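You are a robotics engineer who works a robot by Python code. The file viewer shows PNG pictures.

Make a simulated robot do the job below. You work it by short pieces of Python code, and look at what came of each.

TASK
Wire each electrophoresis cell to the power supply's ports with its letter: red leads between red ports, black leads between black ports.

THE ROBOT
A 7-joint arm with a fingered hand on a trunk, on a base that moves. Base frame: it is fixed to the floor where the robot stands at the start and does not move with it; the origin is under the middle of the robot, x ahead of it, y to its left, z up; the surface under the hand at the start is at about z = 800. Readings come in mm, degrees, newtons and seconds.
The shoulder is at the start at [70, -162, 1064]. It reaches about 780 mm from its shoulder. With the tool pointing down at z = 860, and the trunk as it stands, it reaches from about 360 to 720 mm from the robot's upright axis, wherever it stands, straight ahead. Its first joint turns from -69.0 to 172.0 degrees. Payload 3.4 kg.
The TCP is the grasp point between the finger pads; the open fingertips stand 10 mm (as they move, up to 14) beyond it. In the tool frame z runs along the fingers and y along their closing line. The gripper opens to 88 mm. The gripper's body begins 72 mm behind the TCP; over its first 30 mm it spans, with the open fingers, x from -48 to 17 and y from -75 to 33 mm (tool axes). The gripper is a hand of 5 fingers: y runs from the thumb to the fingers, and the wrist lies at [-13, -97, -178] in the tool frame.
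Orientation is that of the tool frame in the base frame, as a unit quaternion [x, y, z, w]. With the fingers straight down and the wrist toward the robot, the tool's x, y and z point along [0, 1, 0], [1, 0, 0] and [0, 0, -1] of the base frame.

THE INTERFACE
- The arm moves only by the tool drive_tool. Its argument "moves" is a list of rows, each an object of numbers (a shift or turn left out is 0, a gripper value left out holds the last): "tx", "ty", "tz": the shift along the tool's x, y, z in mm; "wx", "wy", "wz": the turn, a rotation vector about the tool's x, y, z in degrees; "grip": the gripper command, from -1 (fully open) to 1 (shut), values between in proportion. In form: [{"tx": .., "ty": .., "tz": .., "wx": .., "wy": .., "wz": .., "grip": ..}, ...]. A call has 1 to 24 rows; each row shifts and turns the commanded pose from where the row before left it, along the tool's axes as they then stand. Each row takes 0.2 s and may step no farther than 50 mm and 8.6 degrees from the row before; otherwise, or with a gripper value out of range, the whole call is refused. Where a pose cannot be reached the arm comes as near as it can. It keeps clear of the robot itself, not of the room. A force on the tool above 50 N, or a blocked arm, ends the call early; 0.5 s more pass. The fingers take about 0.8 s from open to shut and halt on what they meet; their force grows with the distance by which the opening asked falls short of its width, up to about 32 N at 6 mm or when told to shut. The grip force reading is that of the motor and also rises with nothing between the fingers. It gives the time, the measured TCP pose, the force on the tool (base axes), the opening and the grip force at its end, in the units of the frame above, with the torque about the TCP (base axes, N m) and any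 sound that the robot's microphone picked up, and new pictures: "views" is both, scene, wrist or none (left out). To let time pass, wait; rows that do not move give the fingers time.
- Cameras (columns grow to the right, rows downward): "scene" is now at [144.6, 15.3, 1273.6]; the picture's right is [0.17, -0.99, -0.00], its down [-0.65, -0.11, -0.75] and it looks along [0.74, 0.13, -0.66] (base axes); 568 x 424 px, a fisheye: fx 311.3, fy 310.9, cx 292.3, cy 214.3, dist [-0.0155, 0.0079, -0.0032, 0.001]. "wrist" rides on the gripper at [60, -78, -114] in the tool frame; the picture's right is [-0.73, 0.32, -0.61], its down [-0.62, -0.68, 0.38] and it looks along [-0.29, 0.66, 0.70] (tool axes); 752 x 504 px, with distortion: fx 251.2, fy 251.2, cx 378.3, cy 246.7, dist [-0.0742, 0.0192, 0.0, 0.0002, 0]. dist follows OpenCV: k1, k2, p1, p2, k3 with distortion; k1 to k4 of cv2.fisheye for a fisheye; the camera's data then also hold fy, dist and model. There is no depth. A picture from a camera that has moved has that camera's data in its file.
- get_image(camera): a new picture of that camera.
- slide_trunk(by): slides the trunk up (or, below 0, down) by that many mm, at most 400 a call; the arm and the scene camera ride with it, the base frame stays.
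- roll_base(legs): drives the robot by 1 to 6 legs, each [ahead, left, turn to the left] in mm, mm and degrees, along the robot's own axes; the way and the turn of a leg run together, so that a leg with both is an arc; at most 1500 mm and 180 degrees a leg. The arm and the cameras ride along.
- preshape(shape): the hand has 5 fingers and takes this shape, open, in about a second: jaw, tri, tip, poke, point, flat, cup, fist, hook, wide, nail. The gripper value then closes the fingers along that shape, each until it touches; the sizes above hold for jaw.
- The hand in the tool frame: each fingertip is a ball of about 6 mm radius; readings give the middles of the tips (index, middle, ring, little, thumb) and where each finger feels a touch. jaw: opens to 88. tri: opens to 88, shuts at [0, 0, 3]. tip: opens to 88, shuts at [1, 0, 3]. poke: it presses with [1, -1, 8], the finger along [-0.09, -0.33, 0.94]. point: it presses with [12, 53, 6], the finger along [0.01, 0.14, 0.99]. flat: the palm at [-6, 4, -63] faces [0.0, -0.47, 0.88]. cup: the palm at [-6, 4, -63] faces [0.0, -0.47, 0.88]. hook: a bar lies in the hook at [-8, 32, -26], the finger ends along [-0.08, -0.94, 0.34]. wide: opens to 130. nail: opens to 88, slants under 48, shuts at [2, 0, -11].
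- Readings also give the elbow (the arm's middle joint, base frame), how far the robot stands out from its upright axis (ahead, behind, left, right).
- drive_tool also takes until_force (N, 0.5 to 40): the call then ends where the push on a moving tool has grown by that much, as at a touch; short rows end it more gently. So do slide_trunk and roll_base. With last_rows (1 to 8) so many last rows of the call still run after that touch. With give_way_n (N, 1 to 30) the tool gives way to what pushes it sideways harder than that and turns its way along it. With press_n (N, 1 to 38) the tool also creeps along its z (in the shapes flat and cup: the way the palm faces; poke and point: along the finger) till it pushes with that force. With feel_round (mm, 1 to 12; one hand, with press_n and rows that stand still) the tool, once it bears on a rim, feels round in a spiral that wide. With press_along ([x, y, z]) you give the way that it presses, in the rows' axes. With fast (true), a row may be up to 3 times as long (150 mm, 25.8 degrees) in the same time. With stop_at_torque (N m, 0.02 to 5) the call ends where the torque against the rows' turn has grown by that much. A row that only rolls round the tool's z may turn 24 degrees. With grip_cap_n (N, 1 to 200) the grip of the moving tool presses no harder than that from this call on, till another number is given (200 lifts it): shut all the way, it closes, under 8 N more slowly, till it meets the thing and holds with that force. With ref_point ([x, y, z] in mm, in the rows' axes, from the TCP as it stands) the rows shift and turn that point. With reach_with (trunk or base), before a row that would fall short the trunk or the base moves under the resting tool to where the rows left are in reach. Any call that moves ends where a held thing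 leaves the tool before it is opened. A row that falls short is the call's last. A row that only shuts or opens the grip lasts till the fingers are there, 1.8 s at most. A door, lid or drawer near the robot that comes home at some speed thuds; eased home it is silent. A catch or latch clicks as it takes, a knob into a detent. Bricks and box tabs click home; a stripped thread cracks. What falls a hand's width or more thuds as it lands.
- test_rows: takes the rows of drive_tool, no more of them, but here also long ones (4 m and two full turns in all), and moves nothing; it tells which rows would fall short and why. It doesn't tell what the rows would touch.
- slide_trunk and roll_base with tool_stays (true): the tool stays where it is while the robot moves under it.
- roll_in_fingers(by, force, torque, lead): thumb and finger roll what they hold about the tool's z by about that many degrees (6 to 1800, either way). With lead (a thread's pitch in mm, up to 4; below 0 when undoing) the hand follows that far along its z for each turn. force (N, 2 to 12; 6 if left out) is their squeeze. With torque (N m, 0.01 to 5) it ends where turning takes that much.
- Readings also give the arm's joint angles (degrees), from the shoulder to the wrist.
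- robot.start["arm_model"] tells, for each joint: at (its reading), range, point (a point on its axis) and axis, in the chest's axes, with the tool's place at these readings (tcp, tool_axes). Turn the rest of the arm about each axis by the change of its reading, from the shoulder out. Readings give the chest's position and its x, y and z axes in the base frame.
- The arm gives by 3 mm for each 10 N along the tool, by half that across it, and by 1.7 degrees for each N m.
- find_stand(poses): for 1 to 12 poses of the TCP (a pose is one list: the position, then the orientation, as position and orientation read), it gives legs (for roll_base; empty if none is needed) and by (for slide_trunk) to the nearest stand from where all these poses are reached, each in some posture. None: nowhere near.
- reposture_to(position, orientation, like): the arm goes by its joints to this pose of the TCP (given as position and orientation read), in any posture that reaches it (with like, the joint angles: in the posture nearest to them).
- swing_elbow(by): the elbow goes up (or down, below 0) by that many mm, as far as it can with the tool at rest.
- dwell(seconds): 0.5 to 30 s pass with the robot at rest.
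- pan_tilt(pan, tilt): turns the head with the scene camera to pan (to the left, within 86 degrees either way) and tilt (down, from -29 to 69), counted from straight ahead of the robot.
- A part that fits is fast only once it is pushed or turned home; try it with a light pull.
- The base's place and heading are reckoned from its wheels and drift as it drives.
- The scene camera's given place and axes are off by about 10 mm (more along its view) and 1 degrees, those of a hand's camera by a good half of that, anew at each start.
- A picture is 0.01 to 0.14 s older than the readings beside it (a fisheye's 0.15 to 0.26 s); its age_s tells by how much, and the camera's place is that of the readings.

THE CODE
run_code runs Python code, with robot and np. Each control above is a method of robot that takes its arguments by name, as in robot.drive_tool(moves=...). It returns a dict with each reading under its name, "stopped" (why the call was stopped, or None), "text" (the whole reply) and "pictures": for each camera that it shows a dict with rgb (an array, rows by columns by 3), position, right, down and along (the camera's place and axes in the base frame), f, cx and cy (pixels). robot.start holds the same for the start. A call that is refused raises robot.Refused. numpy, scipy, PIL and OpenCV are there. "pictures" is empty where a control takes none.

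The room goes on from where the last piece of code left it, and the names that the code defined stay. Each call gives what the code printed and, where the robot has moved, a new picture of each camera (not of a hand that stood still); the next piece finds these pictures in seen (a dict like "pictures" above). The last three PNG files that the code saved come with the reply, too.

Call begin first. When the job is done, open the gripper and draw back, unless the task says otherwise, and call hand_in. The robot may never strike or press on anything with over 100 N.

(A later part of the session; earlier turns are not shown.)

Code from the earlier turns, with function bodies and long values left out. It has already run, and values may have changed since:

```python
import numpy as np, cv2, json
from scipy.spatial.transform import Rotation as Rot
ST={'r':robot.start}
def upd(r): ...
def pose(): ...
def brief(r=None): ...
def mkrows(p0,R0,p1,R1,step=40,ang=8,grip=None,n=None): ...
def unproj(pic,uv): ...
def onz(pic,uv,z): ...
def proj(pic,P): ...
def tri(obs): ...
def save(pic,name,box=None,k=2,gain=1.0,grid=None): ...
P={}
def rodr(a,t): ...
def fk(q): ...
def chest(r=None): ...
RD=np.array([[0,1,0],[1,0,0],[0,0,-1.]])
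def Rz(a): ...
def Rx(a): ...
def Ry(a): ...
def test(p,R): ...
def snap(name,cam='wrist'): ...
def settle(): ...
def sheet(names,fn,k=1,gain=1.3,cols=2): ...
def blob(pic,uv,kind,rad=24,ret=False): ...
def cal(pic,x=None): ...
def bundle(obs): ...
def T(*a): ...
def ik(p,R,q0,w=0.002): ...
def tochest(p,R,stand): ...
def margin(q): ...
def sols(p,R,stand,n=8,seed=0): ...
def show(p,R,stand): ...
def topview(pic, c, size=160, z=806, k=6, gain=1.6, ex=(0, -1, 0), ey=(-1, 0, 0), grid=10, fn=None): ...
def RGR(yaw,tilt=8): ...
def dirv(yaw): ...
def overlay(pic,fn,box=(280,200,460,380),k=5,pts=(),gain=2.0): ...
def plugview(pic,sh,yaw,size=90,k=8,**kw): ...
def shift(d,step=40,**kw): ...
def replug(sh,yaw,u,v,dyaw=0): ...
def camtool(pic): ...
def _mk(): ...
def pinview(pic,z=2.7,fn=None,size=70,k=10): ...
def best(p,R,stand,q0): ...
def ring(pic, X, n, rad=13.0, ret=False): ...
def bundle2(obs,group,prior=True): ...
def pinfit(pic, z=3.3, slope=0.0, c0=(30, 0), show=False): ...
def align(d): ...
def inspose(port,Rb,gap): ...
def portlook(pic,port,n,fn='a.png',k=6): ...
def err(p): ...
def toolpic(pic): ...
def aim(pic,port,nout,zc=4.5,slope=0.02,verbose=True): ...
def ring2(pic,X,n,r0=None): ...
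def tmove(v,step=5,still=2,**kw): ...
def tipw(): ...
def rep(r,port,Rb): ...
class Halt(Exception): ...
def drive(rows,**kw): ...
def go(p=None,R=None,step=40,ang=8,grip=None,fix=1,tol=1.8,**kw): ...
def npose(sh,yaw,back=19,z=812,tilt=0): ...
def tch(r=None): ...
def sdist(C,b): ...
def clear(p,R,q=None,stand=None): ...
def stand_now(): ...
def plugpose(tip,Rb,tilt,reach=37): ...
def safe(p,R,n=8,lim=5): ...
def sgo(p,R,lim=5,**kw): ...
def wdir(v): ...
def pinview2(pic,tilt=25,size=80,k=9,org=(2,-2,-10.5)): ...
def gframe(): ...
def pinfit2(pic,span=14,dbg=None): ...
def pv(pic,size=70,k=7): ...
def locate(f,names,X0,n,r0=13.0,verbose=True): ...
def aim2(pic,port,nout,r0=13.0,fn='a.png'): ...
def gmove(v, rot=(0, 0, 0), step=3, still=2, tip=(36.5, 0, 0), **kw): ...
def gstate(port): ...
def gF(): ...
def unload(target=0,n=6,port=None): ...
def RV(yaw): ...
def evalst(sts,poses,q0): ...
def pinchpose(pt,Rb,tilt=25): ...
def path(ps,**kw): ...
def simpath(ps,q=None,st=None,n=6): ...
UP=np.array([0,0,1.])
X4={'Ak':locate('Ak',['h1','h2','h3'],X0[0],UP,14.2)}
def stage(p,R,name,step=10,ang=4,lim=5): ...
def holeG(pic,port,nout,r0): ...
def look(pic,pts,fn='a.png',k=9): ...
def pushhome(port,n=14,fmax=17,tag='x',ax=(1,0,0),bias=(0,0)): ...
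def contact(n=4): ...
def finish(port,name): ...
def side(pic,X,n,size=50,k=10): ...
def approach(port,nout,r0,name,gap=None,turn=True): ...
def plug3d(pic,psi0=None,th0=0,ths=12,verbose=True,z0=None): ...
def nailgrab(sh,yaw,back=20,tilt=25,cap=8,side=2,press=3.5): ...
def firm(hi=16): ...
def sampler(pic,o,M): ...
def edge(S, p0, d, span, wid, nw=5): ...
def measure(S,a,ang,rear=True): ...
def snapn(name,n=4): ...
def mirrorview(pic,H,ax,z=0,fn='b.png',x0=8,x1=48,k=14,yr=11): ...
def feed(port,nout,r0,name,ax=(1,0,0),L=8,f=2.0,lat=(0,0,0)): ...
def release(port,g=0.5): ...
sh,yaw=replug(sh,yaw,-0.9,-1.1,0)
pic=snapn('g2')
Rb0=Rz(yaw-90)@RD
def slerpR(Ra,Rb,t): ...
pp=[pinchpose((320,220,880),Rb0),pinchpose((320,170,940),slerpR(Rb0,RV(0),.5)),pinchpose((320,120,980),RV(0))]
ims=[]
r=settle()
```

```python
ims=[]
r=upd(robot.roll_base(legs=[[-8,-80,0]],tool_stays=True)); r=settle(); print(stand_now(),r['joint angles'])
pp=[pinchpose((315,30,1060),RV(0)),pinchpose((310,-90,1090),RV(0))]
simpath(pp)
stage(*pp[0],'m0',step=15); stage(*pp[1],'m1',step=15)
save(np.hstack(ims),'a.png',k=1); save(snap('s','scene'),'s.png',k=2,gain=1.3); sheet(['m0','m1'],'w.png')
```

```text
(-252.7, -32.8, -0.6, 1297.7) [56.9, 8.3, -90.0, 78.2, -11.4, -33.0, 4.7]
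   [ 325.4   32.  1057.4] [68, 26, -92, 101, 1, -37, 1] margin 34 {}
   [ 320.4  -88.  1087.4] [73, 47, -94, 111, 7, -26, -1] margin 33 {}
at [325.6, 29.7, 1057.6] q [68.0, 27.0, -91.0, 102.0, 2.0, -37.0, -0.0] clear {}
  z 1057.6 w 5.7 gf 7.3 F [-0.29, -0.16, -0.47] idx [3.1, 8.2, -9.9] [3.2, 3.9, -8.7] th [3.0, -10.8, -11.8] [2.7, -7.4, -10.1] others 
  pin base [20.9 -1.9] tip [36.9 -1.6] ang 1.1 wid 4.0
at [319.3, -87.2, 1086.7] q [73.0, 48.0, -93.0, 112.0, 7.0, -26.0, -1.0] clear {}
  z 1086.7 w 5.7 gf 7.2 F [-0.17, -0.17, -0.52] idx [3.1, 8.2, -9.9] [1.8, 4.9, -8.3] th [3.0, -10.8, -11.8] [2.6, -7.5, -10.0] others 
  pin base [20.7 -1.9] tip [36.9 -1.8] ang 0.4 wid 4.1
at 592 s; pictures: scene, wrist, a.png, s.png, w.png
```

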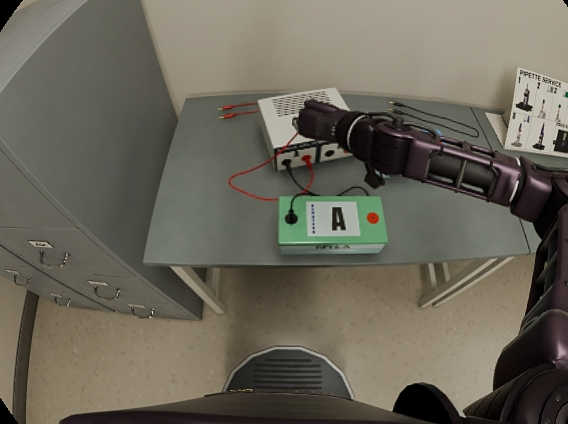

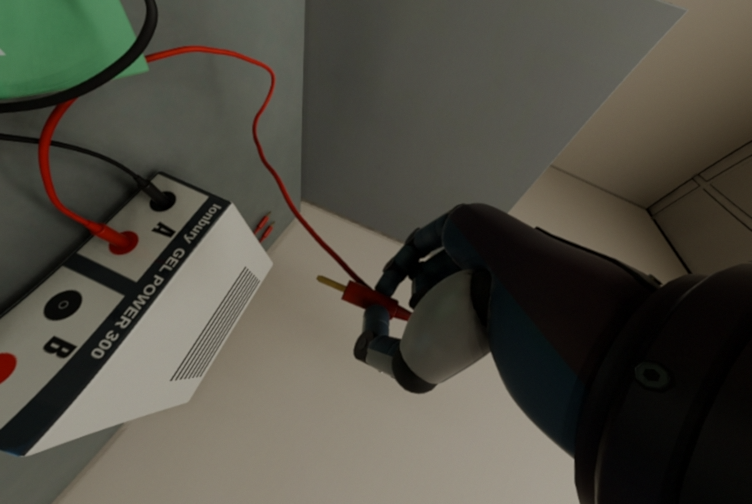

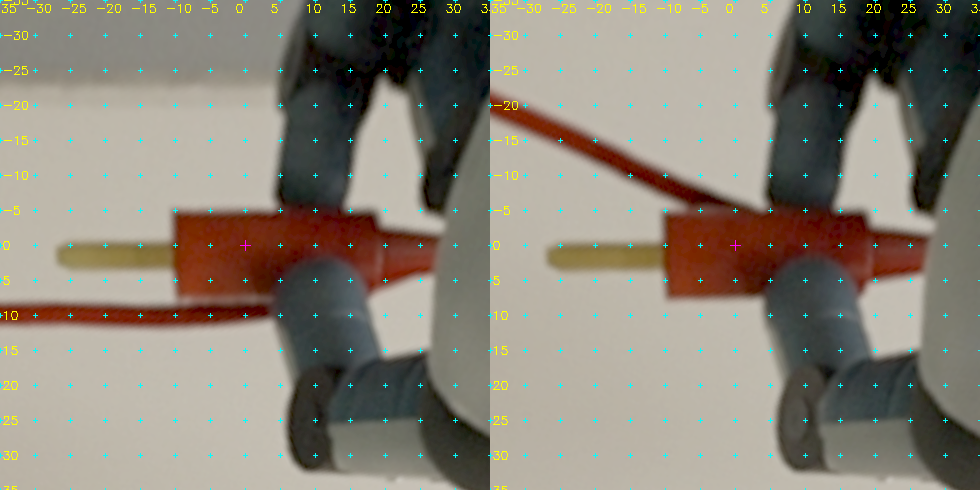

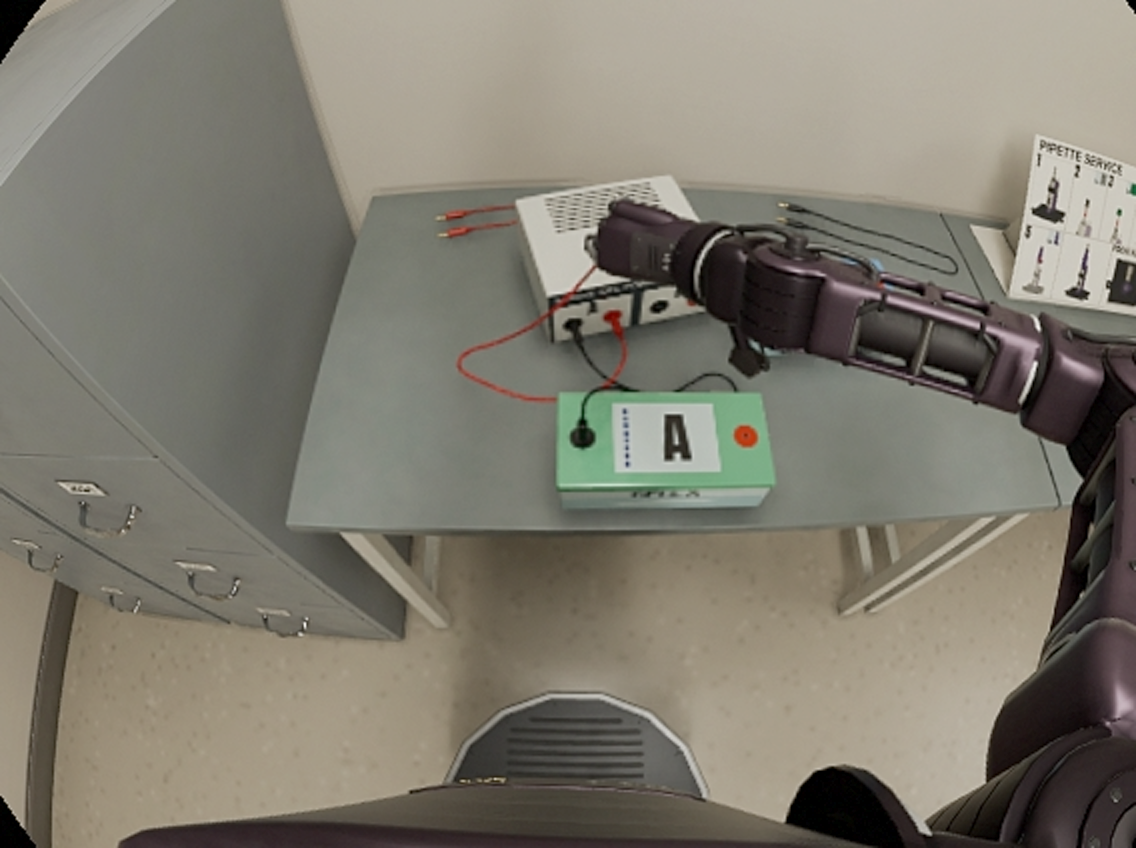

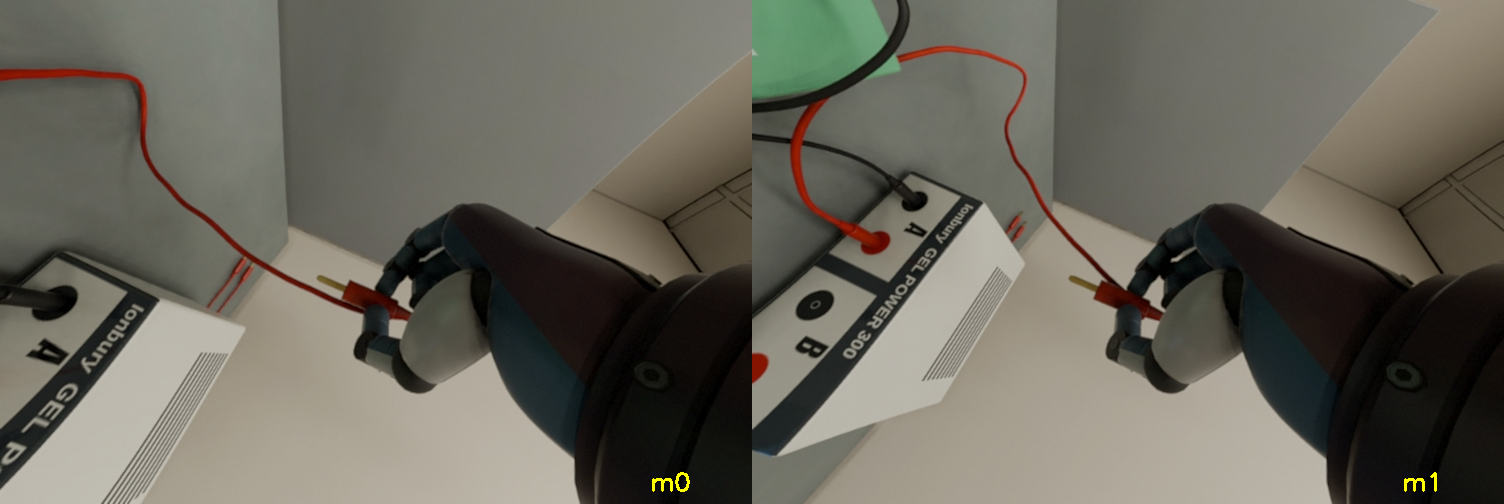

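```python
ims=[]
Ar=np.array([222,-226,876.5])
pp=[pinchpose((310,-230,1070),RV(0)),pinchpose((250,-250,1000),RV(0)),pinchpose((222,-205,975),RV(0)),pinchpose((222,-226,945),RV(0))]
simpath(pp)
for i,q in enumerate(pp): stage(*q,'ar%d'%i,step=15)
snap('ars','scene')
Ar=locate('Ar',['ar1','ar2','ar3','ars'],Ar,UP,14.2)
save(np.hstack([topview(P[n],Ar,70,k=6) for n in ['ar1','ar2','ar3']]),'a.png',k=1); save(P['ars'],'s.png',k=2,gain=1.3)
```

```text
[ 320.4 -228.  1067.4] [72, 64, -95, 104, 6, -1, -3] margin 33 {}
   [ 260.4 -248.   997.4] [33, 68, -64, 106, -2, 2, -10] margin 38 {}
   [ 232.4 -203.   972.4] [22, 62, -57, 112, -7, -6, -13] margin 32 {}
   [ 232.4 -224.   942.4] [16, 60, -51, 105, -9, 1, -14] margin 33 {}
at [321.0, -228.1, 1068.8] q [72.0, 65.0, -95.0, 103.0, 7.0, -2.0, -4.0] clear {}
  z 1068.8 w 5.7 gf 7.2 F [-0.07, -0.1, -0.38] idx [3.1, 8.2, -9.9] [1.8, 4.6, -9.1] th [3.0, -10.8, -11.8] [3.6, -6.7, -9.3] others 
  pin base [20.7 -1.8] tip [37.  -1.5] ang 1.2 wid 4.0
at [259.2, -249.2, 998.0] q [34.0, 68.0, -65.0, 106.0, -1.0, 2.0, -11.0] clear {}
  z 998.0 w 5.7 gf 7.3 F [0.05, -0.33, 0.34] idx [3.1, 8.2, -9.9] [1.8, 3.5, -8.4] th [3.0, -10.8, -11.8] [2.9, -6.8, -9.0] others 
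  pin base [20.6 -1.7] tip [36.9 -1.6] ang 0.1 wid 4.7
at [232.9, -203.8, 970.4] q [22.0, 62.0, -56.0, 112.0, -6.0, -6.0, -15.0] clear {}
  z 970.4 w 5.7 gf 7.3 F [-0.26, -0.12, -0.5] idx [3.1, 8.2, -9.9] [1.7, 3.9, -9.0] th [3.0, -10.8, -11.8] [4.0, -6.6, -8.9] others 
  pin base [20.6 -1.7] tip [37.  -1.4] ang 1.1 wid 4.3
at [232.9, -223.0, 942.0] q [15.0, 60.0, -50.0, 105.0, -8.0, 1.0, -16.0] clear {}
  z 942.0 w 5.7 gf 7.1 F [0.17, -0.16, -0.39] idx [3.1, 8.2, -9.9] [1.9, 4.5, -8.8] th [3.0, -10.8, -11.8] [3.3, -7.6, -9.6] others 
  pin base [20.6 -1.7] tip [37.  -1.2] ang 1.9 wid 4.0
  skip ars 25.14 0.29
Ar [ 220.6 -229.7  876.7] d [-1.4 -3.7  0.2] [0.4, 0.4, 0.1]
at 599 s; pictures: scene, wrist, a.png, s.png
```

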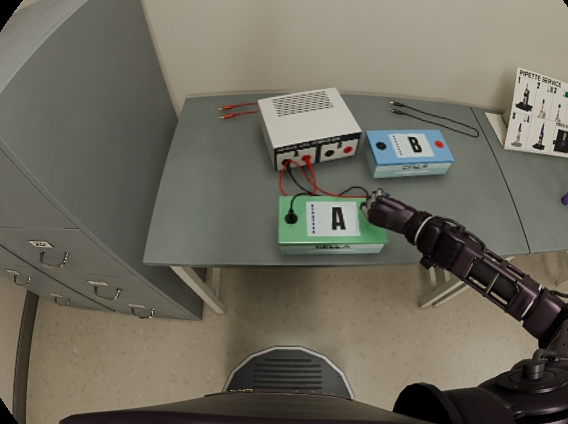

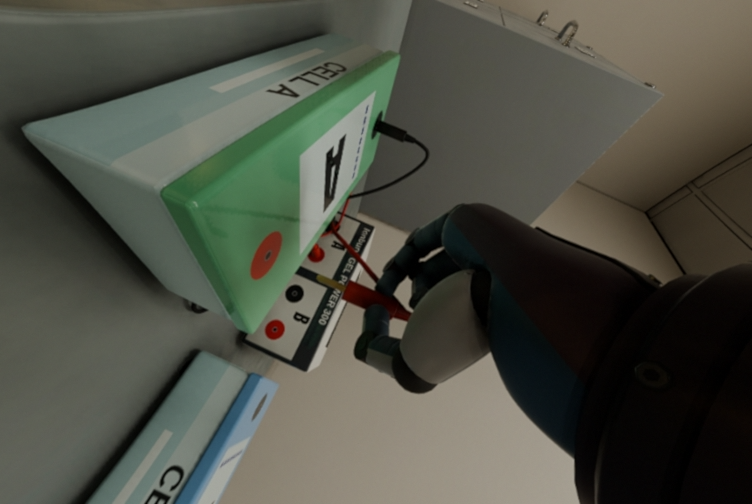

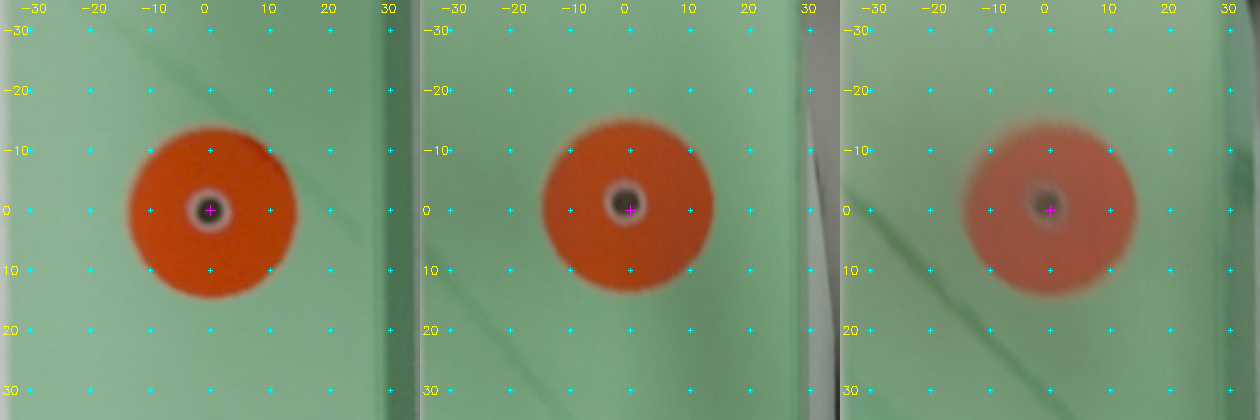

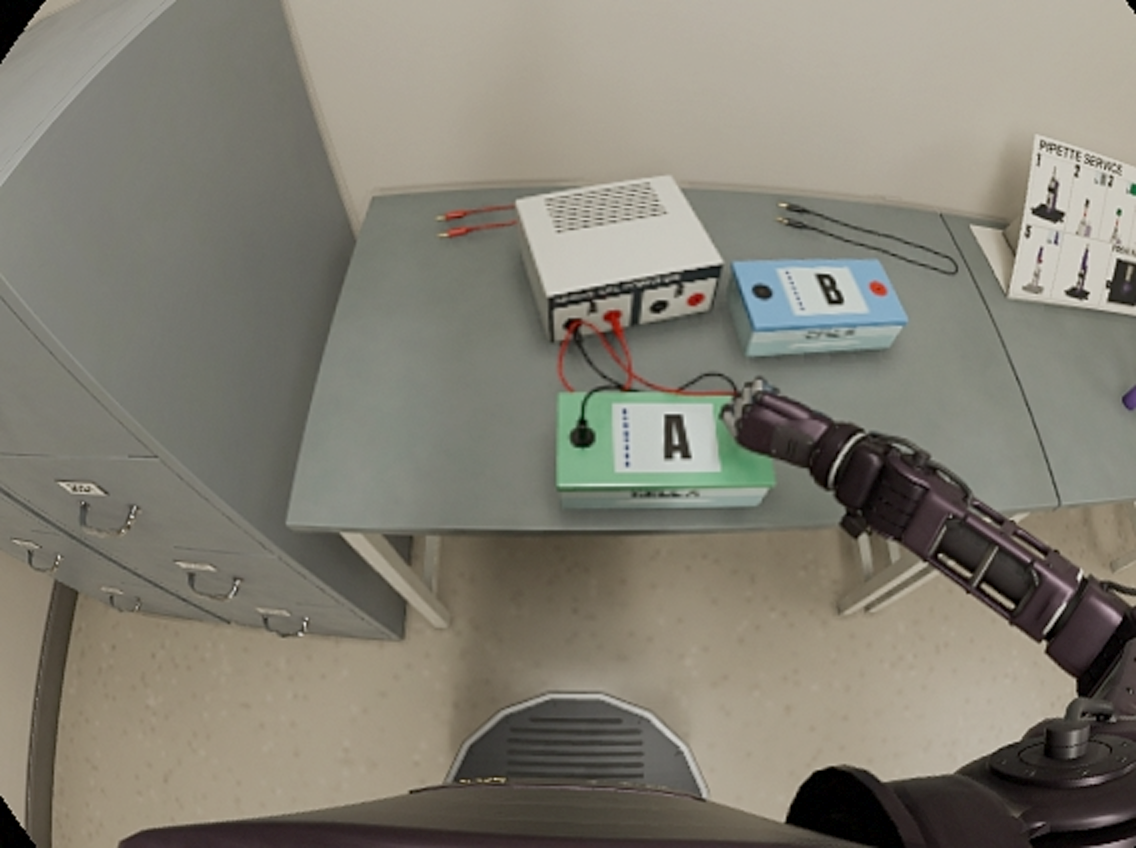

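```python
X4['Ar']=Ar.copy()
for k in range(2):
    pic=snapn('ar4'); B,d,q=plug3d(pic); H,ax=holeG(pic,Ar,UP,14.2)
contact()
off=H-B; print(off,off-(off@ax)*ax)
save(np.hstack([look(pic,[H,B,B+ax*(off@ax)],None,k=8),pv(pic,80,8)]),'a.png',k=1)
```

```text
pin base [20.6 -1.7] tip [37.  -1.1] ang 2.0 wid 4.0
  plug pitch -1.5 yaw 0.5 (fingers 0.9) shoulder 20.8 tip [37.5  0.   2.4] pinch [ 0.  -0.3  1.4]
  hole [66.1 -3.3 -2.1] by pose [67.8 -5.  -2. ] rad 13.93 e 0.01 axis [1.0, -0.005, -0.002]
  pin base [20.6 -1.7] tip [37.  -1.1] ang 1.9 wid 4.0
  plug pitch -1.5 yaw 0.5 (fingers 0.9) shoulder 20.8 tip [37.5  0.   2.4] pinch [ 0.  -0.3  1.4]
  hole [66.1 -3.3 -2.1] by pose [67.8 -5.  -2. ] rad 13.93 e 0.00 axis [1.0, -0.005, -0.002]
  contacts G [1.1 5.9 1.3] [ 1.3 -4.9  1.3] tips [ 1.3 10.2  0.1] [ 0.4 -8.8 -1.6] F [-0.2 -0.2 -0.3] gf 7.3 mid None
[28.6 -3.3 -4.5] [-0.  -3.2 -4.5]
at 601 s; pictures: scene, wrist, a.png
```

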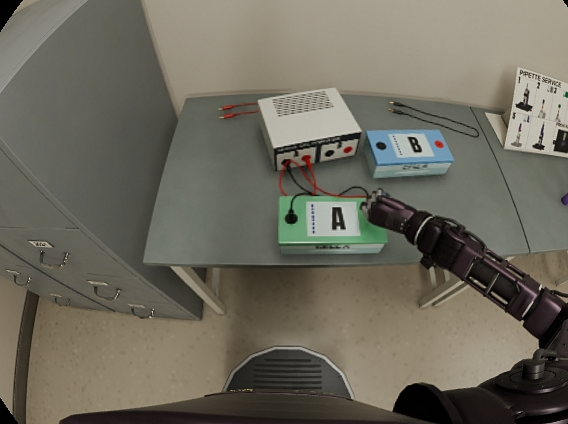

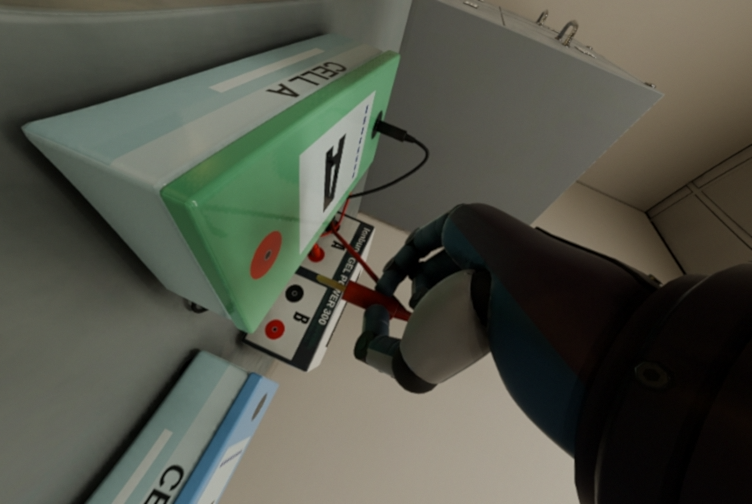

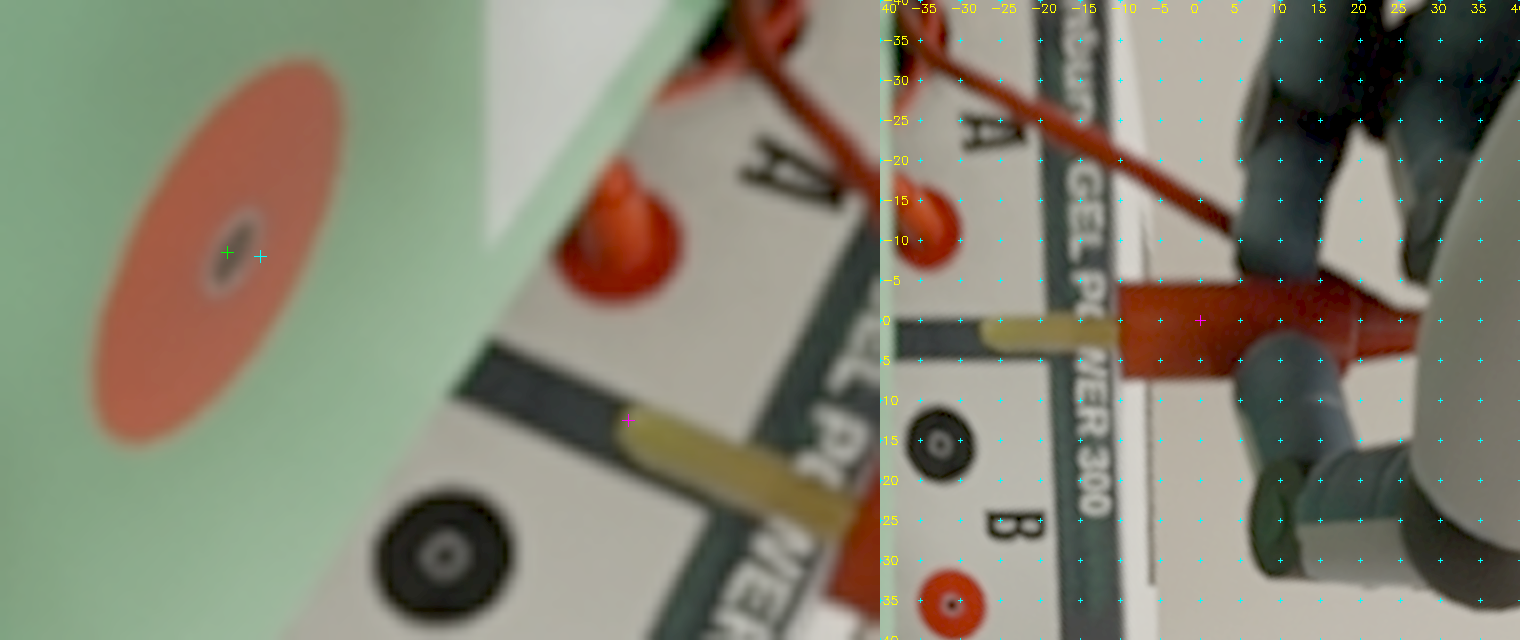

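```python
B=np.array([37.4,-0.1,3.0])
gmove(H-B-8*ax,step=2.5)
pic=snapn('ar5',6); B2,d,q=plug3d(pic); H,ax=holeG(pic,Ar,UP,14.2); contact()
save(np.hstack([look(pic,[H,B,B+ax*((H-B)@ax)],None,k=8),pv(pic,80,8)]),'a.png',k=1)
mirrorview(pic,H,ax,z=2.5)
```

```text
pin base [20.5 -1.5] tip [36.4 -1.3] ang 0.6 wid 4.0
  plug pitch -3.7 yaw 1.2 (fingers 0.9) shoulder 20.8 tip [37.4  0.9  4.2] pinch [0.  0.1 1.8]
  hole [45.7 -0.9  3.9] by pose [48.1 -1.4  3.5] rad 14.08 e 0.10 axis [1.0, -0.003, -0.002]
  contacts G [0.8 6.1 0.9] [ 1.5 -5.   0.8] tips [ 1.3 10.2  0.1] [ 0.4 -8.8 -1.6] F [ 0.2 -0.  -0. ] gf 7.3 mid None
at 606 s; pictures: scene, wrist, a.png, b.png
```

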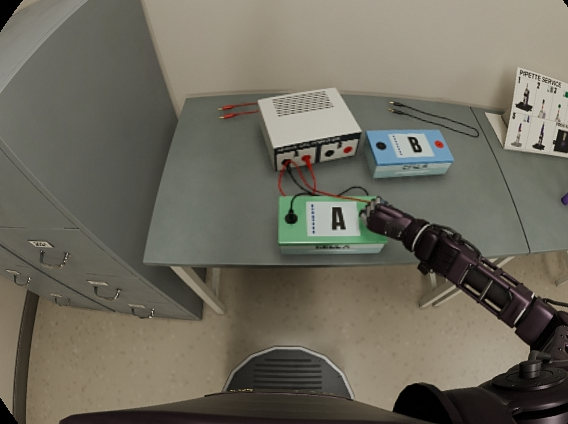

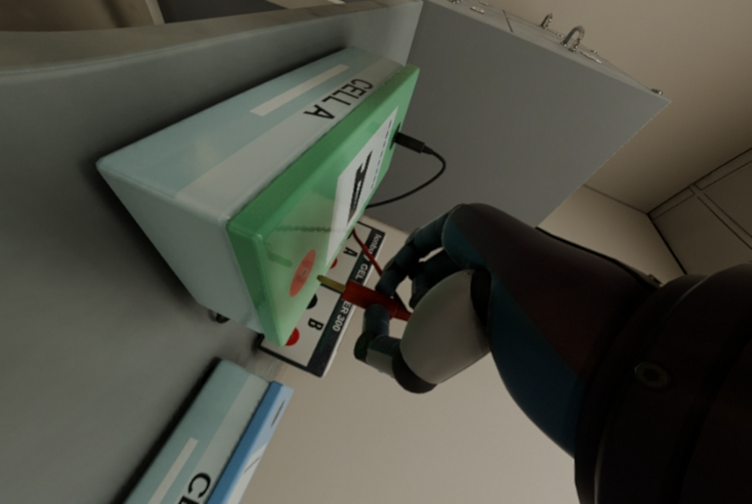

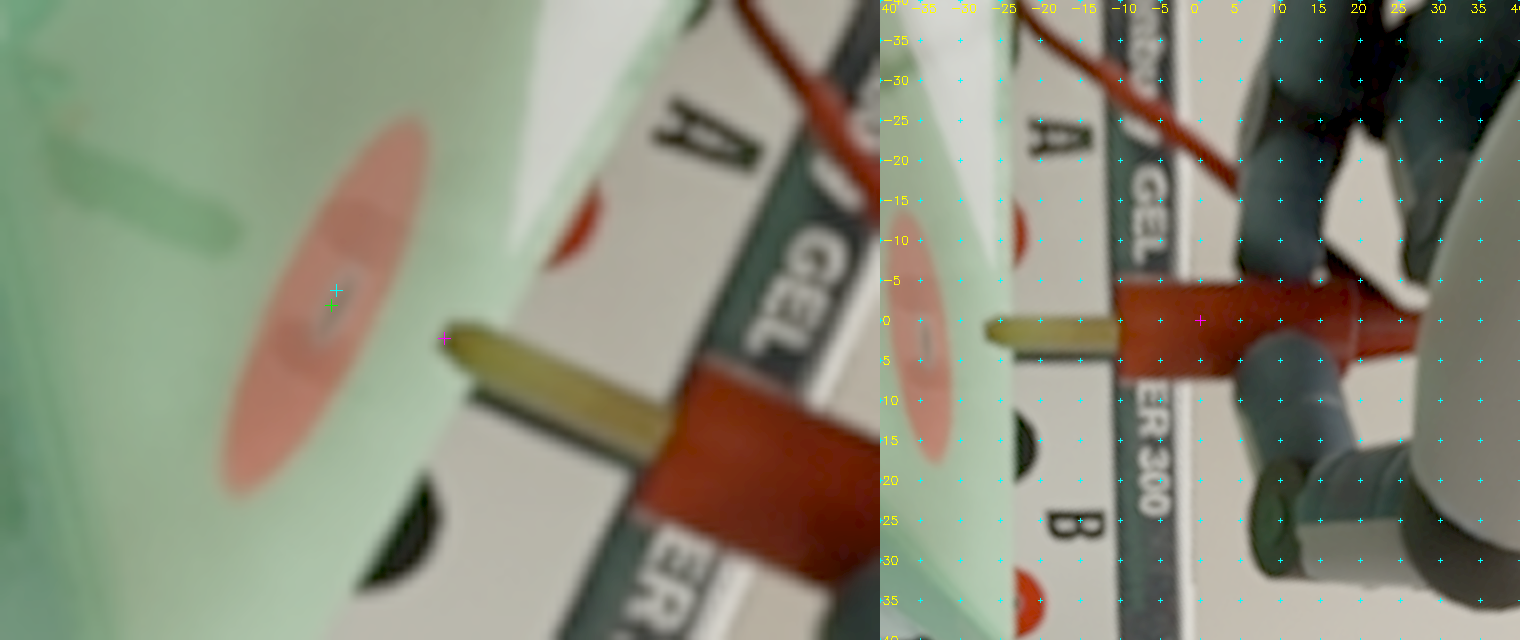

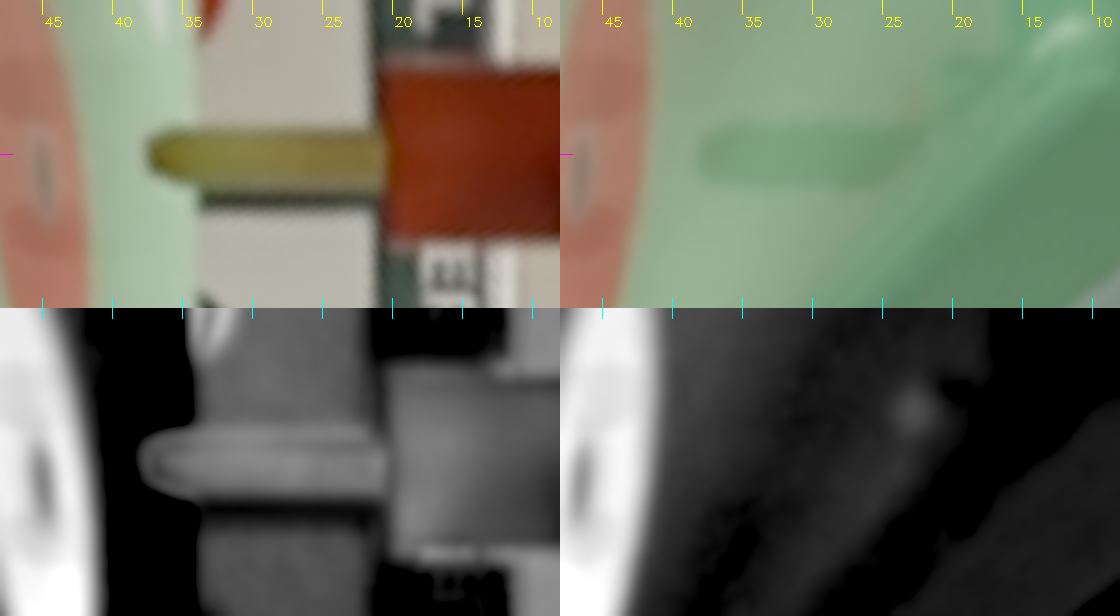

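```python
gmove([4,-1.2,0],step=2)
pic=snapn('ar6',6); H,ax=holeG(pic,Ar,UP,14.2)
save(np.hstack([look(pic,[H],None,k=8),pv(pic,80,8)]),'a.png',k=1)
mirrorview(pic,H,ax,z=H[2])
```

```text
hole [41.5 -0.4  2.4] by pose [44.4 -1.6  2.3] rad 14.00 e 0.01 axis [1.0, -0.005, -0.002]
at 607 s; pictures: scene, wrist, a.png, b.png
```

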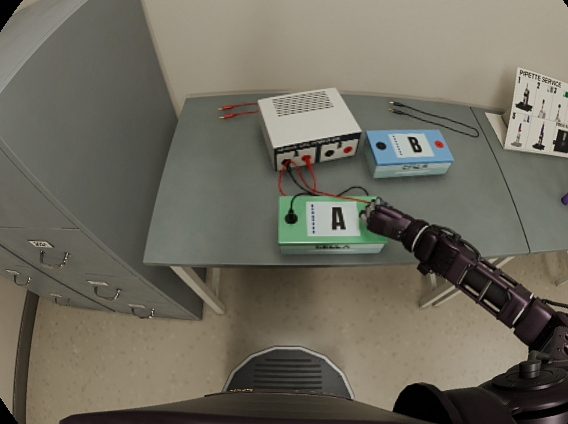

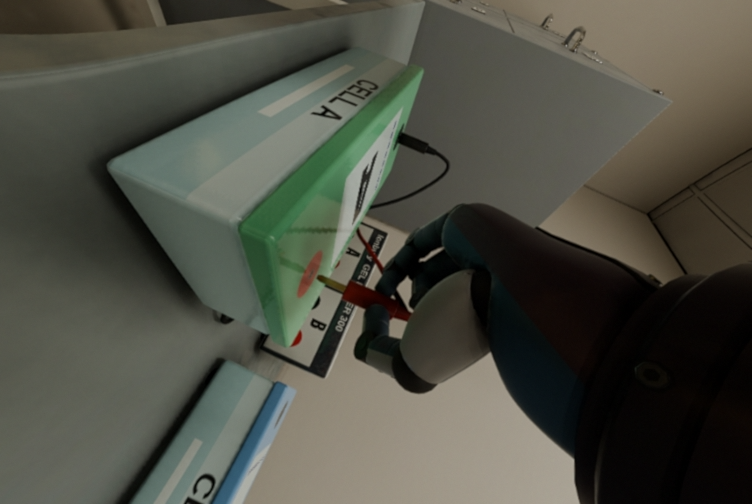

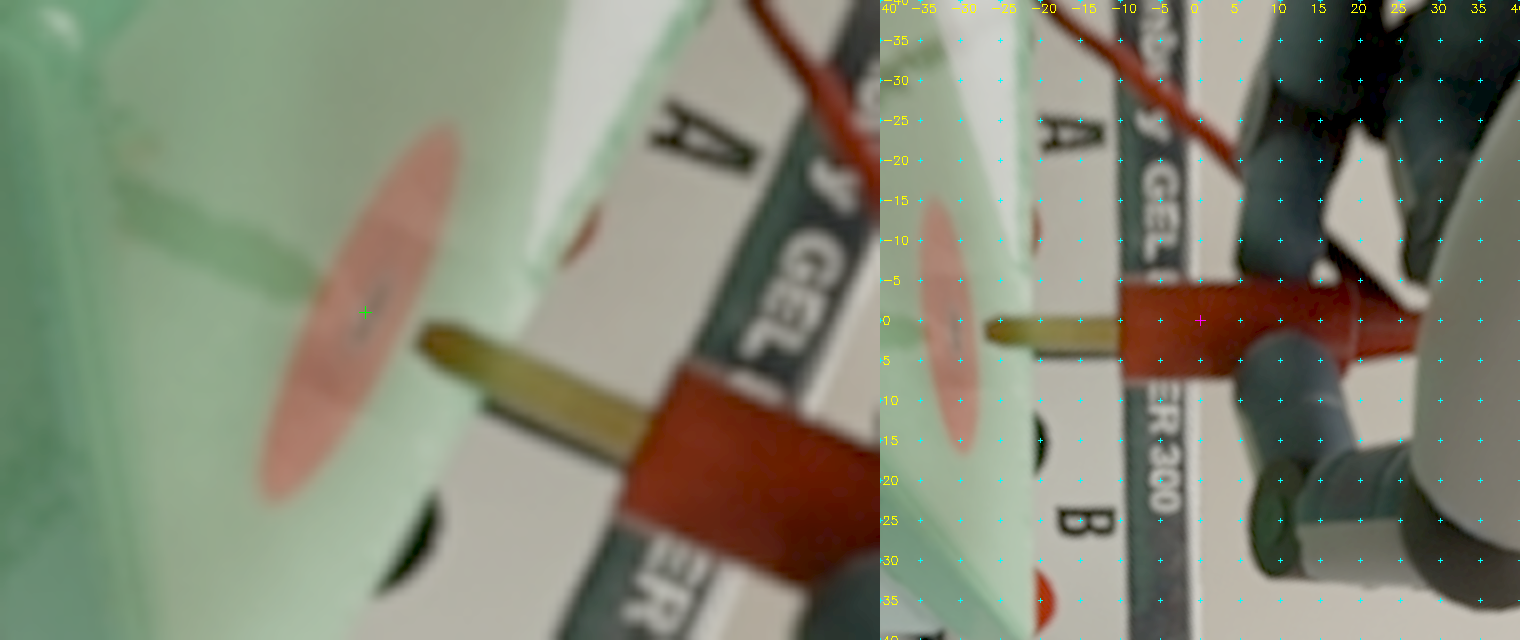

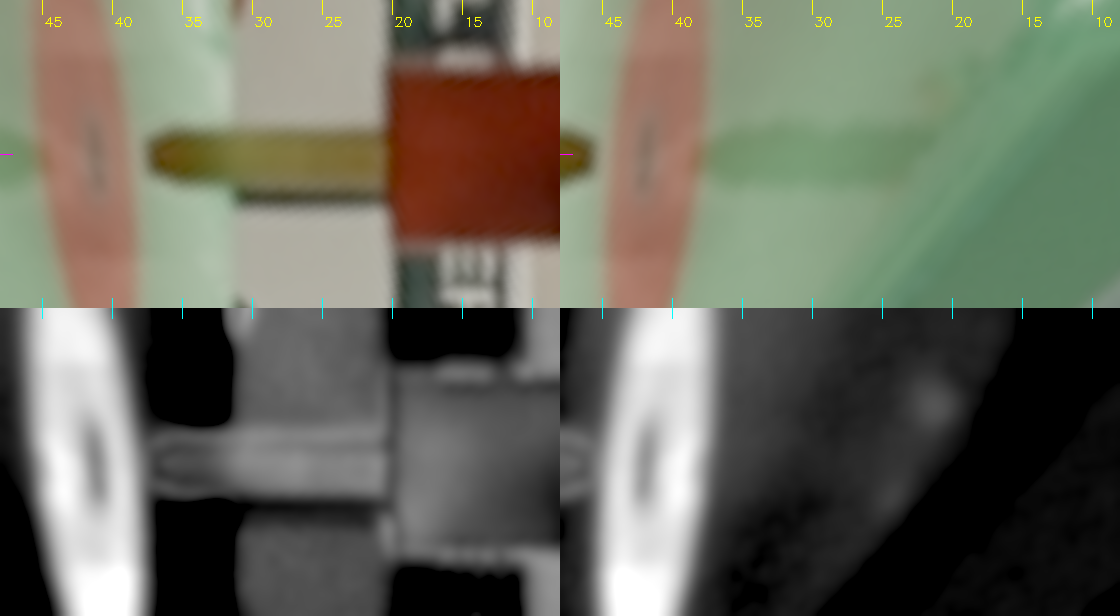

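```python
def align(port,nout,r0,B,gap,n=4,tol=0.45):
    for i in range(n):
        pic=snapn('al',2); H,ax=holeG(pic,port,nout,r0); off=H-B; lat=off-(off@ax)*ax
        if np.abs(lat).max()<tol and abs(off@ax-gap)<1: break
        gmove(0.85*(off-gap*ax),step=1.5,still=3)
    print('  off',off); return H,ax
B=np.array([37.8,0.67,3.7])
H,ax=align(Ar,UP,14.2,B,2.5)
H=feed(Ar,UP,14.2,'ar7',ax,L=7.5)
```

```text
hole [41.5 -0.4  2.4] by pose [44.4 -1.6  2.3] rad 14.02 e 0.09 axis [1.0, -0.005, -0.002]
  hole [40.   1.8  4.2] by pose [41.7  0.4  4.6] rad 14.03 e 0.09 axis [1.0, -0.003, -0.002]
  hole [41.   1.1  4. ] by pose [43.1  0.3  3.9] rad 14.22 e 0.11 axis [1.0, -0.005, -0.002]
  off [3.2 0.4 0.3]
  depth(pose) 0.2 F(along,across,down) [-0.7  0.3  0.4] gf 7.3 w 5.7 [[3.3, 4.3, -7.6], [1.7, -6.4, -9.0]] []
  hole [33.9  0.4  4. ] by pose [36.3 -0.6  4.1] rad 14.26 e 0.12 axis [1.0, -0.005, -0.002]
at 612 s; pictures: scene, wrist, a.png
```

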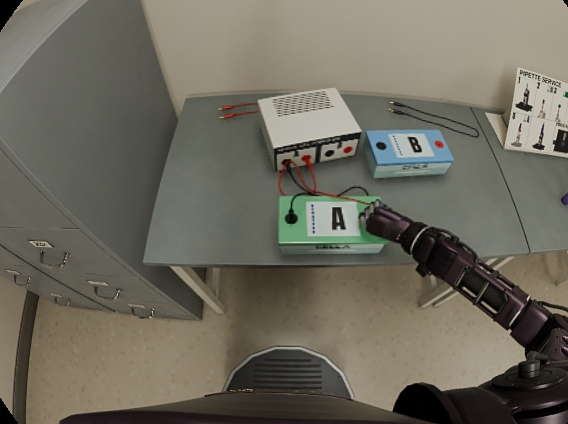

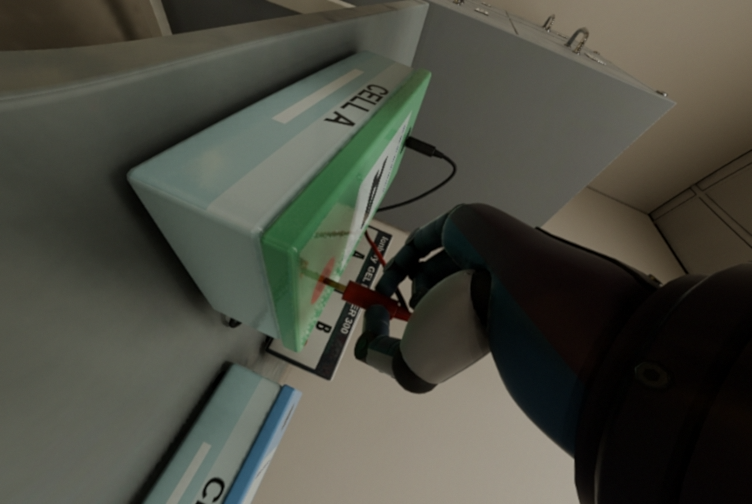

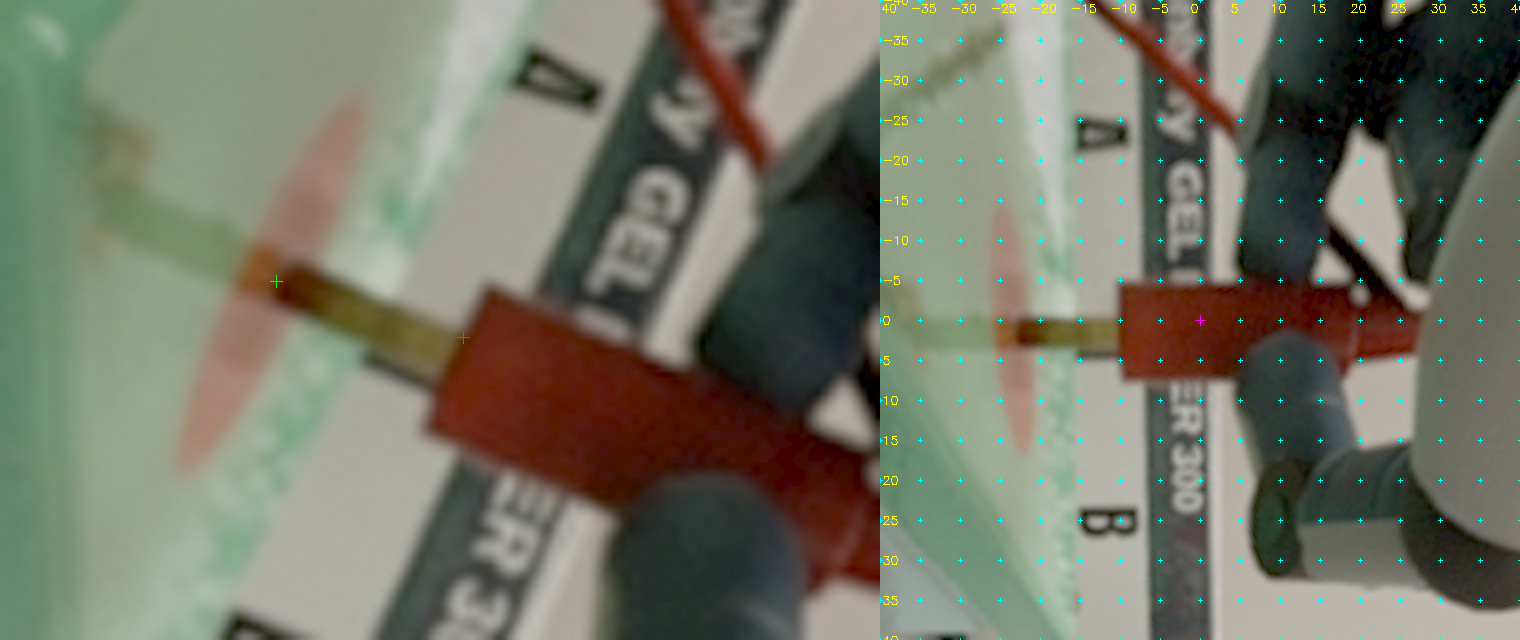

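```python
c=contact(); gmove([1.5,0,1.5],step=0.7,still=3); gstate(Ar); c=contact()
pic=snapn('ar8'); H,ax=holeG(pic,Ar,UP,14.2)
save(np.hstack([look(pic,[H,np.array([20,0,0.])],None,k=8),pv(pic,80,8)]),'a.png',k=1)
```

```text
contacts G [1.8 5.8 1.5] [ 0.4 -5.2  0.9] tips [ 1.3 10.2  0.1] [ 0.4 -8.8 -1.6] F [-0.4  0.4 -0.1] gf 7.2 mid None
  depth(pose) 2.7 F(along,across,down) [-2.   0.4 -0.2] gf 7.1 w 5.2 [[2.6, 4.2, -8.1], [1.1, -6.6, -8.5]] []
  contacts G [1.  6.3 2.5] [-0.1 -4.9  2.8] tips [ 1.5  8.8 -0. ] [-0.9 -8.6 -2.4] F [-1.6 -0.2 -0.4] gf 7.3 mid None
  hole [32.   0.1  2.1] by pose [33.9 -0.3  2. ] rad 14.18 e 0.11 axis [1.0, -0.003, -0.002]
at 618 s; pictures: scene, wrist, a.png
```

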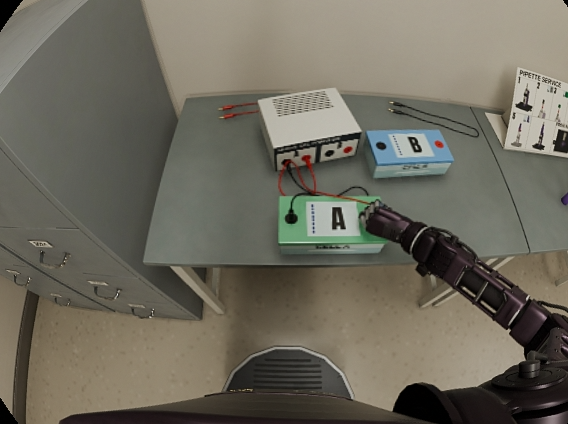

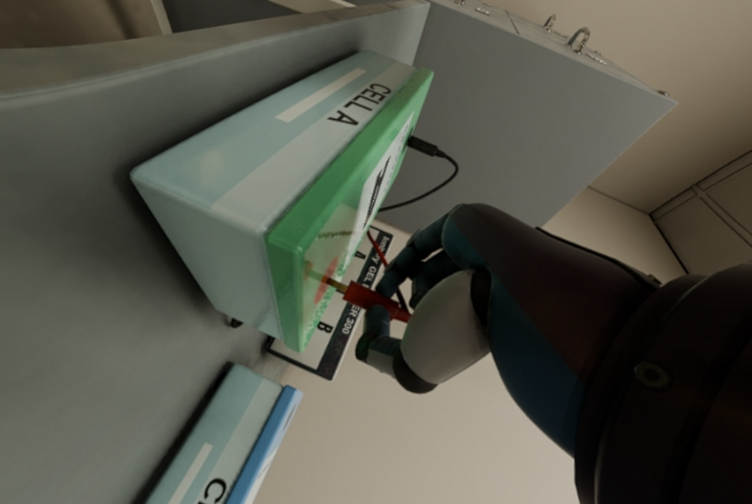

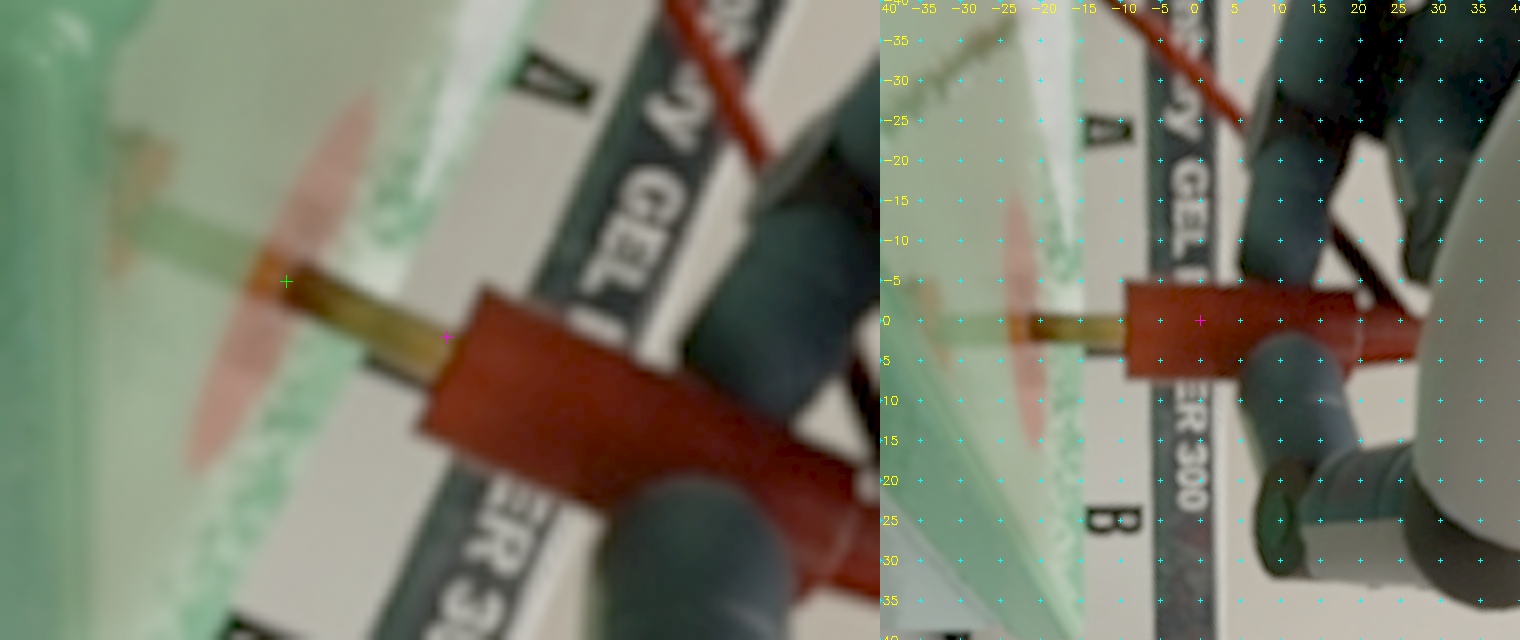

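```python
r=drive([{'grip':1},{}],grip_cap_n=6); r=drive([{'grip':0.55},{},{}]); tch()
pic=snapn('ar9'); H,ax=holeG(pic,Ar,UP,14.2); a1=pv(pic,80,8)
gmove([0,H[1],H[2]-0.2],step=0.8,still=3)
pic=snapn('ar10'); H,ax=holeG(pic,Ar,UP,14.2); tch()
save(np.hstack([a1,pv(pic,80,8)]),'a.png',k=1); mirrorview(pic,H,ax,z=H[2],x0=0,x1=40)
```

```text
z 907.6 w 19.7 gf 0.0 F [-0.07, 0.13, 0.56] idx [1.7, 15.9, -10.6] None th [1.4, -16.0, -12.0] None others 
  hole [31.6  0.2  1.7] by pose [33.5 -0.2  1.6] rad 14.12 e 0.15 axis [1.0, -0.003, -0.002]
  hole [31.8  1.1 -0.7] by pose [34.5 -0.6 -0.2] rad 14.15 e 0.10 axis [1.0, -0.003, -0.002]
  z 908.6 w 19.8 gf 0.0 F [-0.32, -0.01, 0.12] idx [1.7, 15.9, -10.6] None th [1.4, -16.0, -12.0] None others
at 621 s; pictures: scene, wrist, a.png, b.png
```

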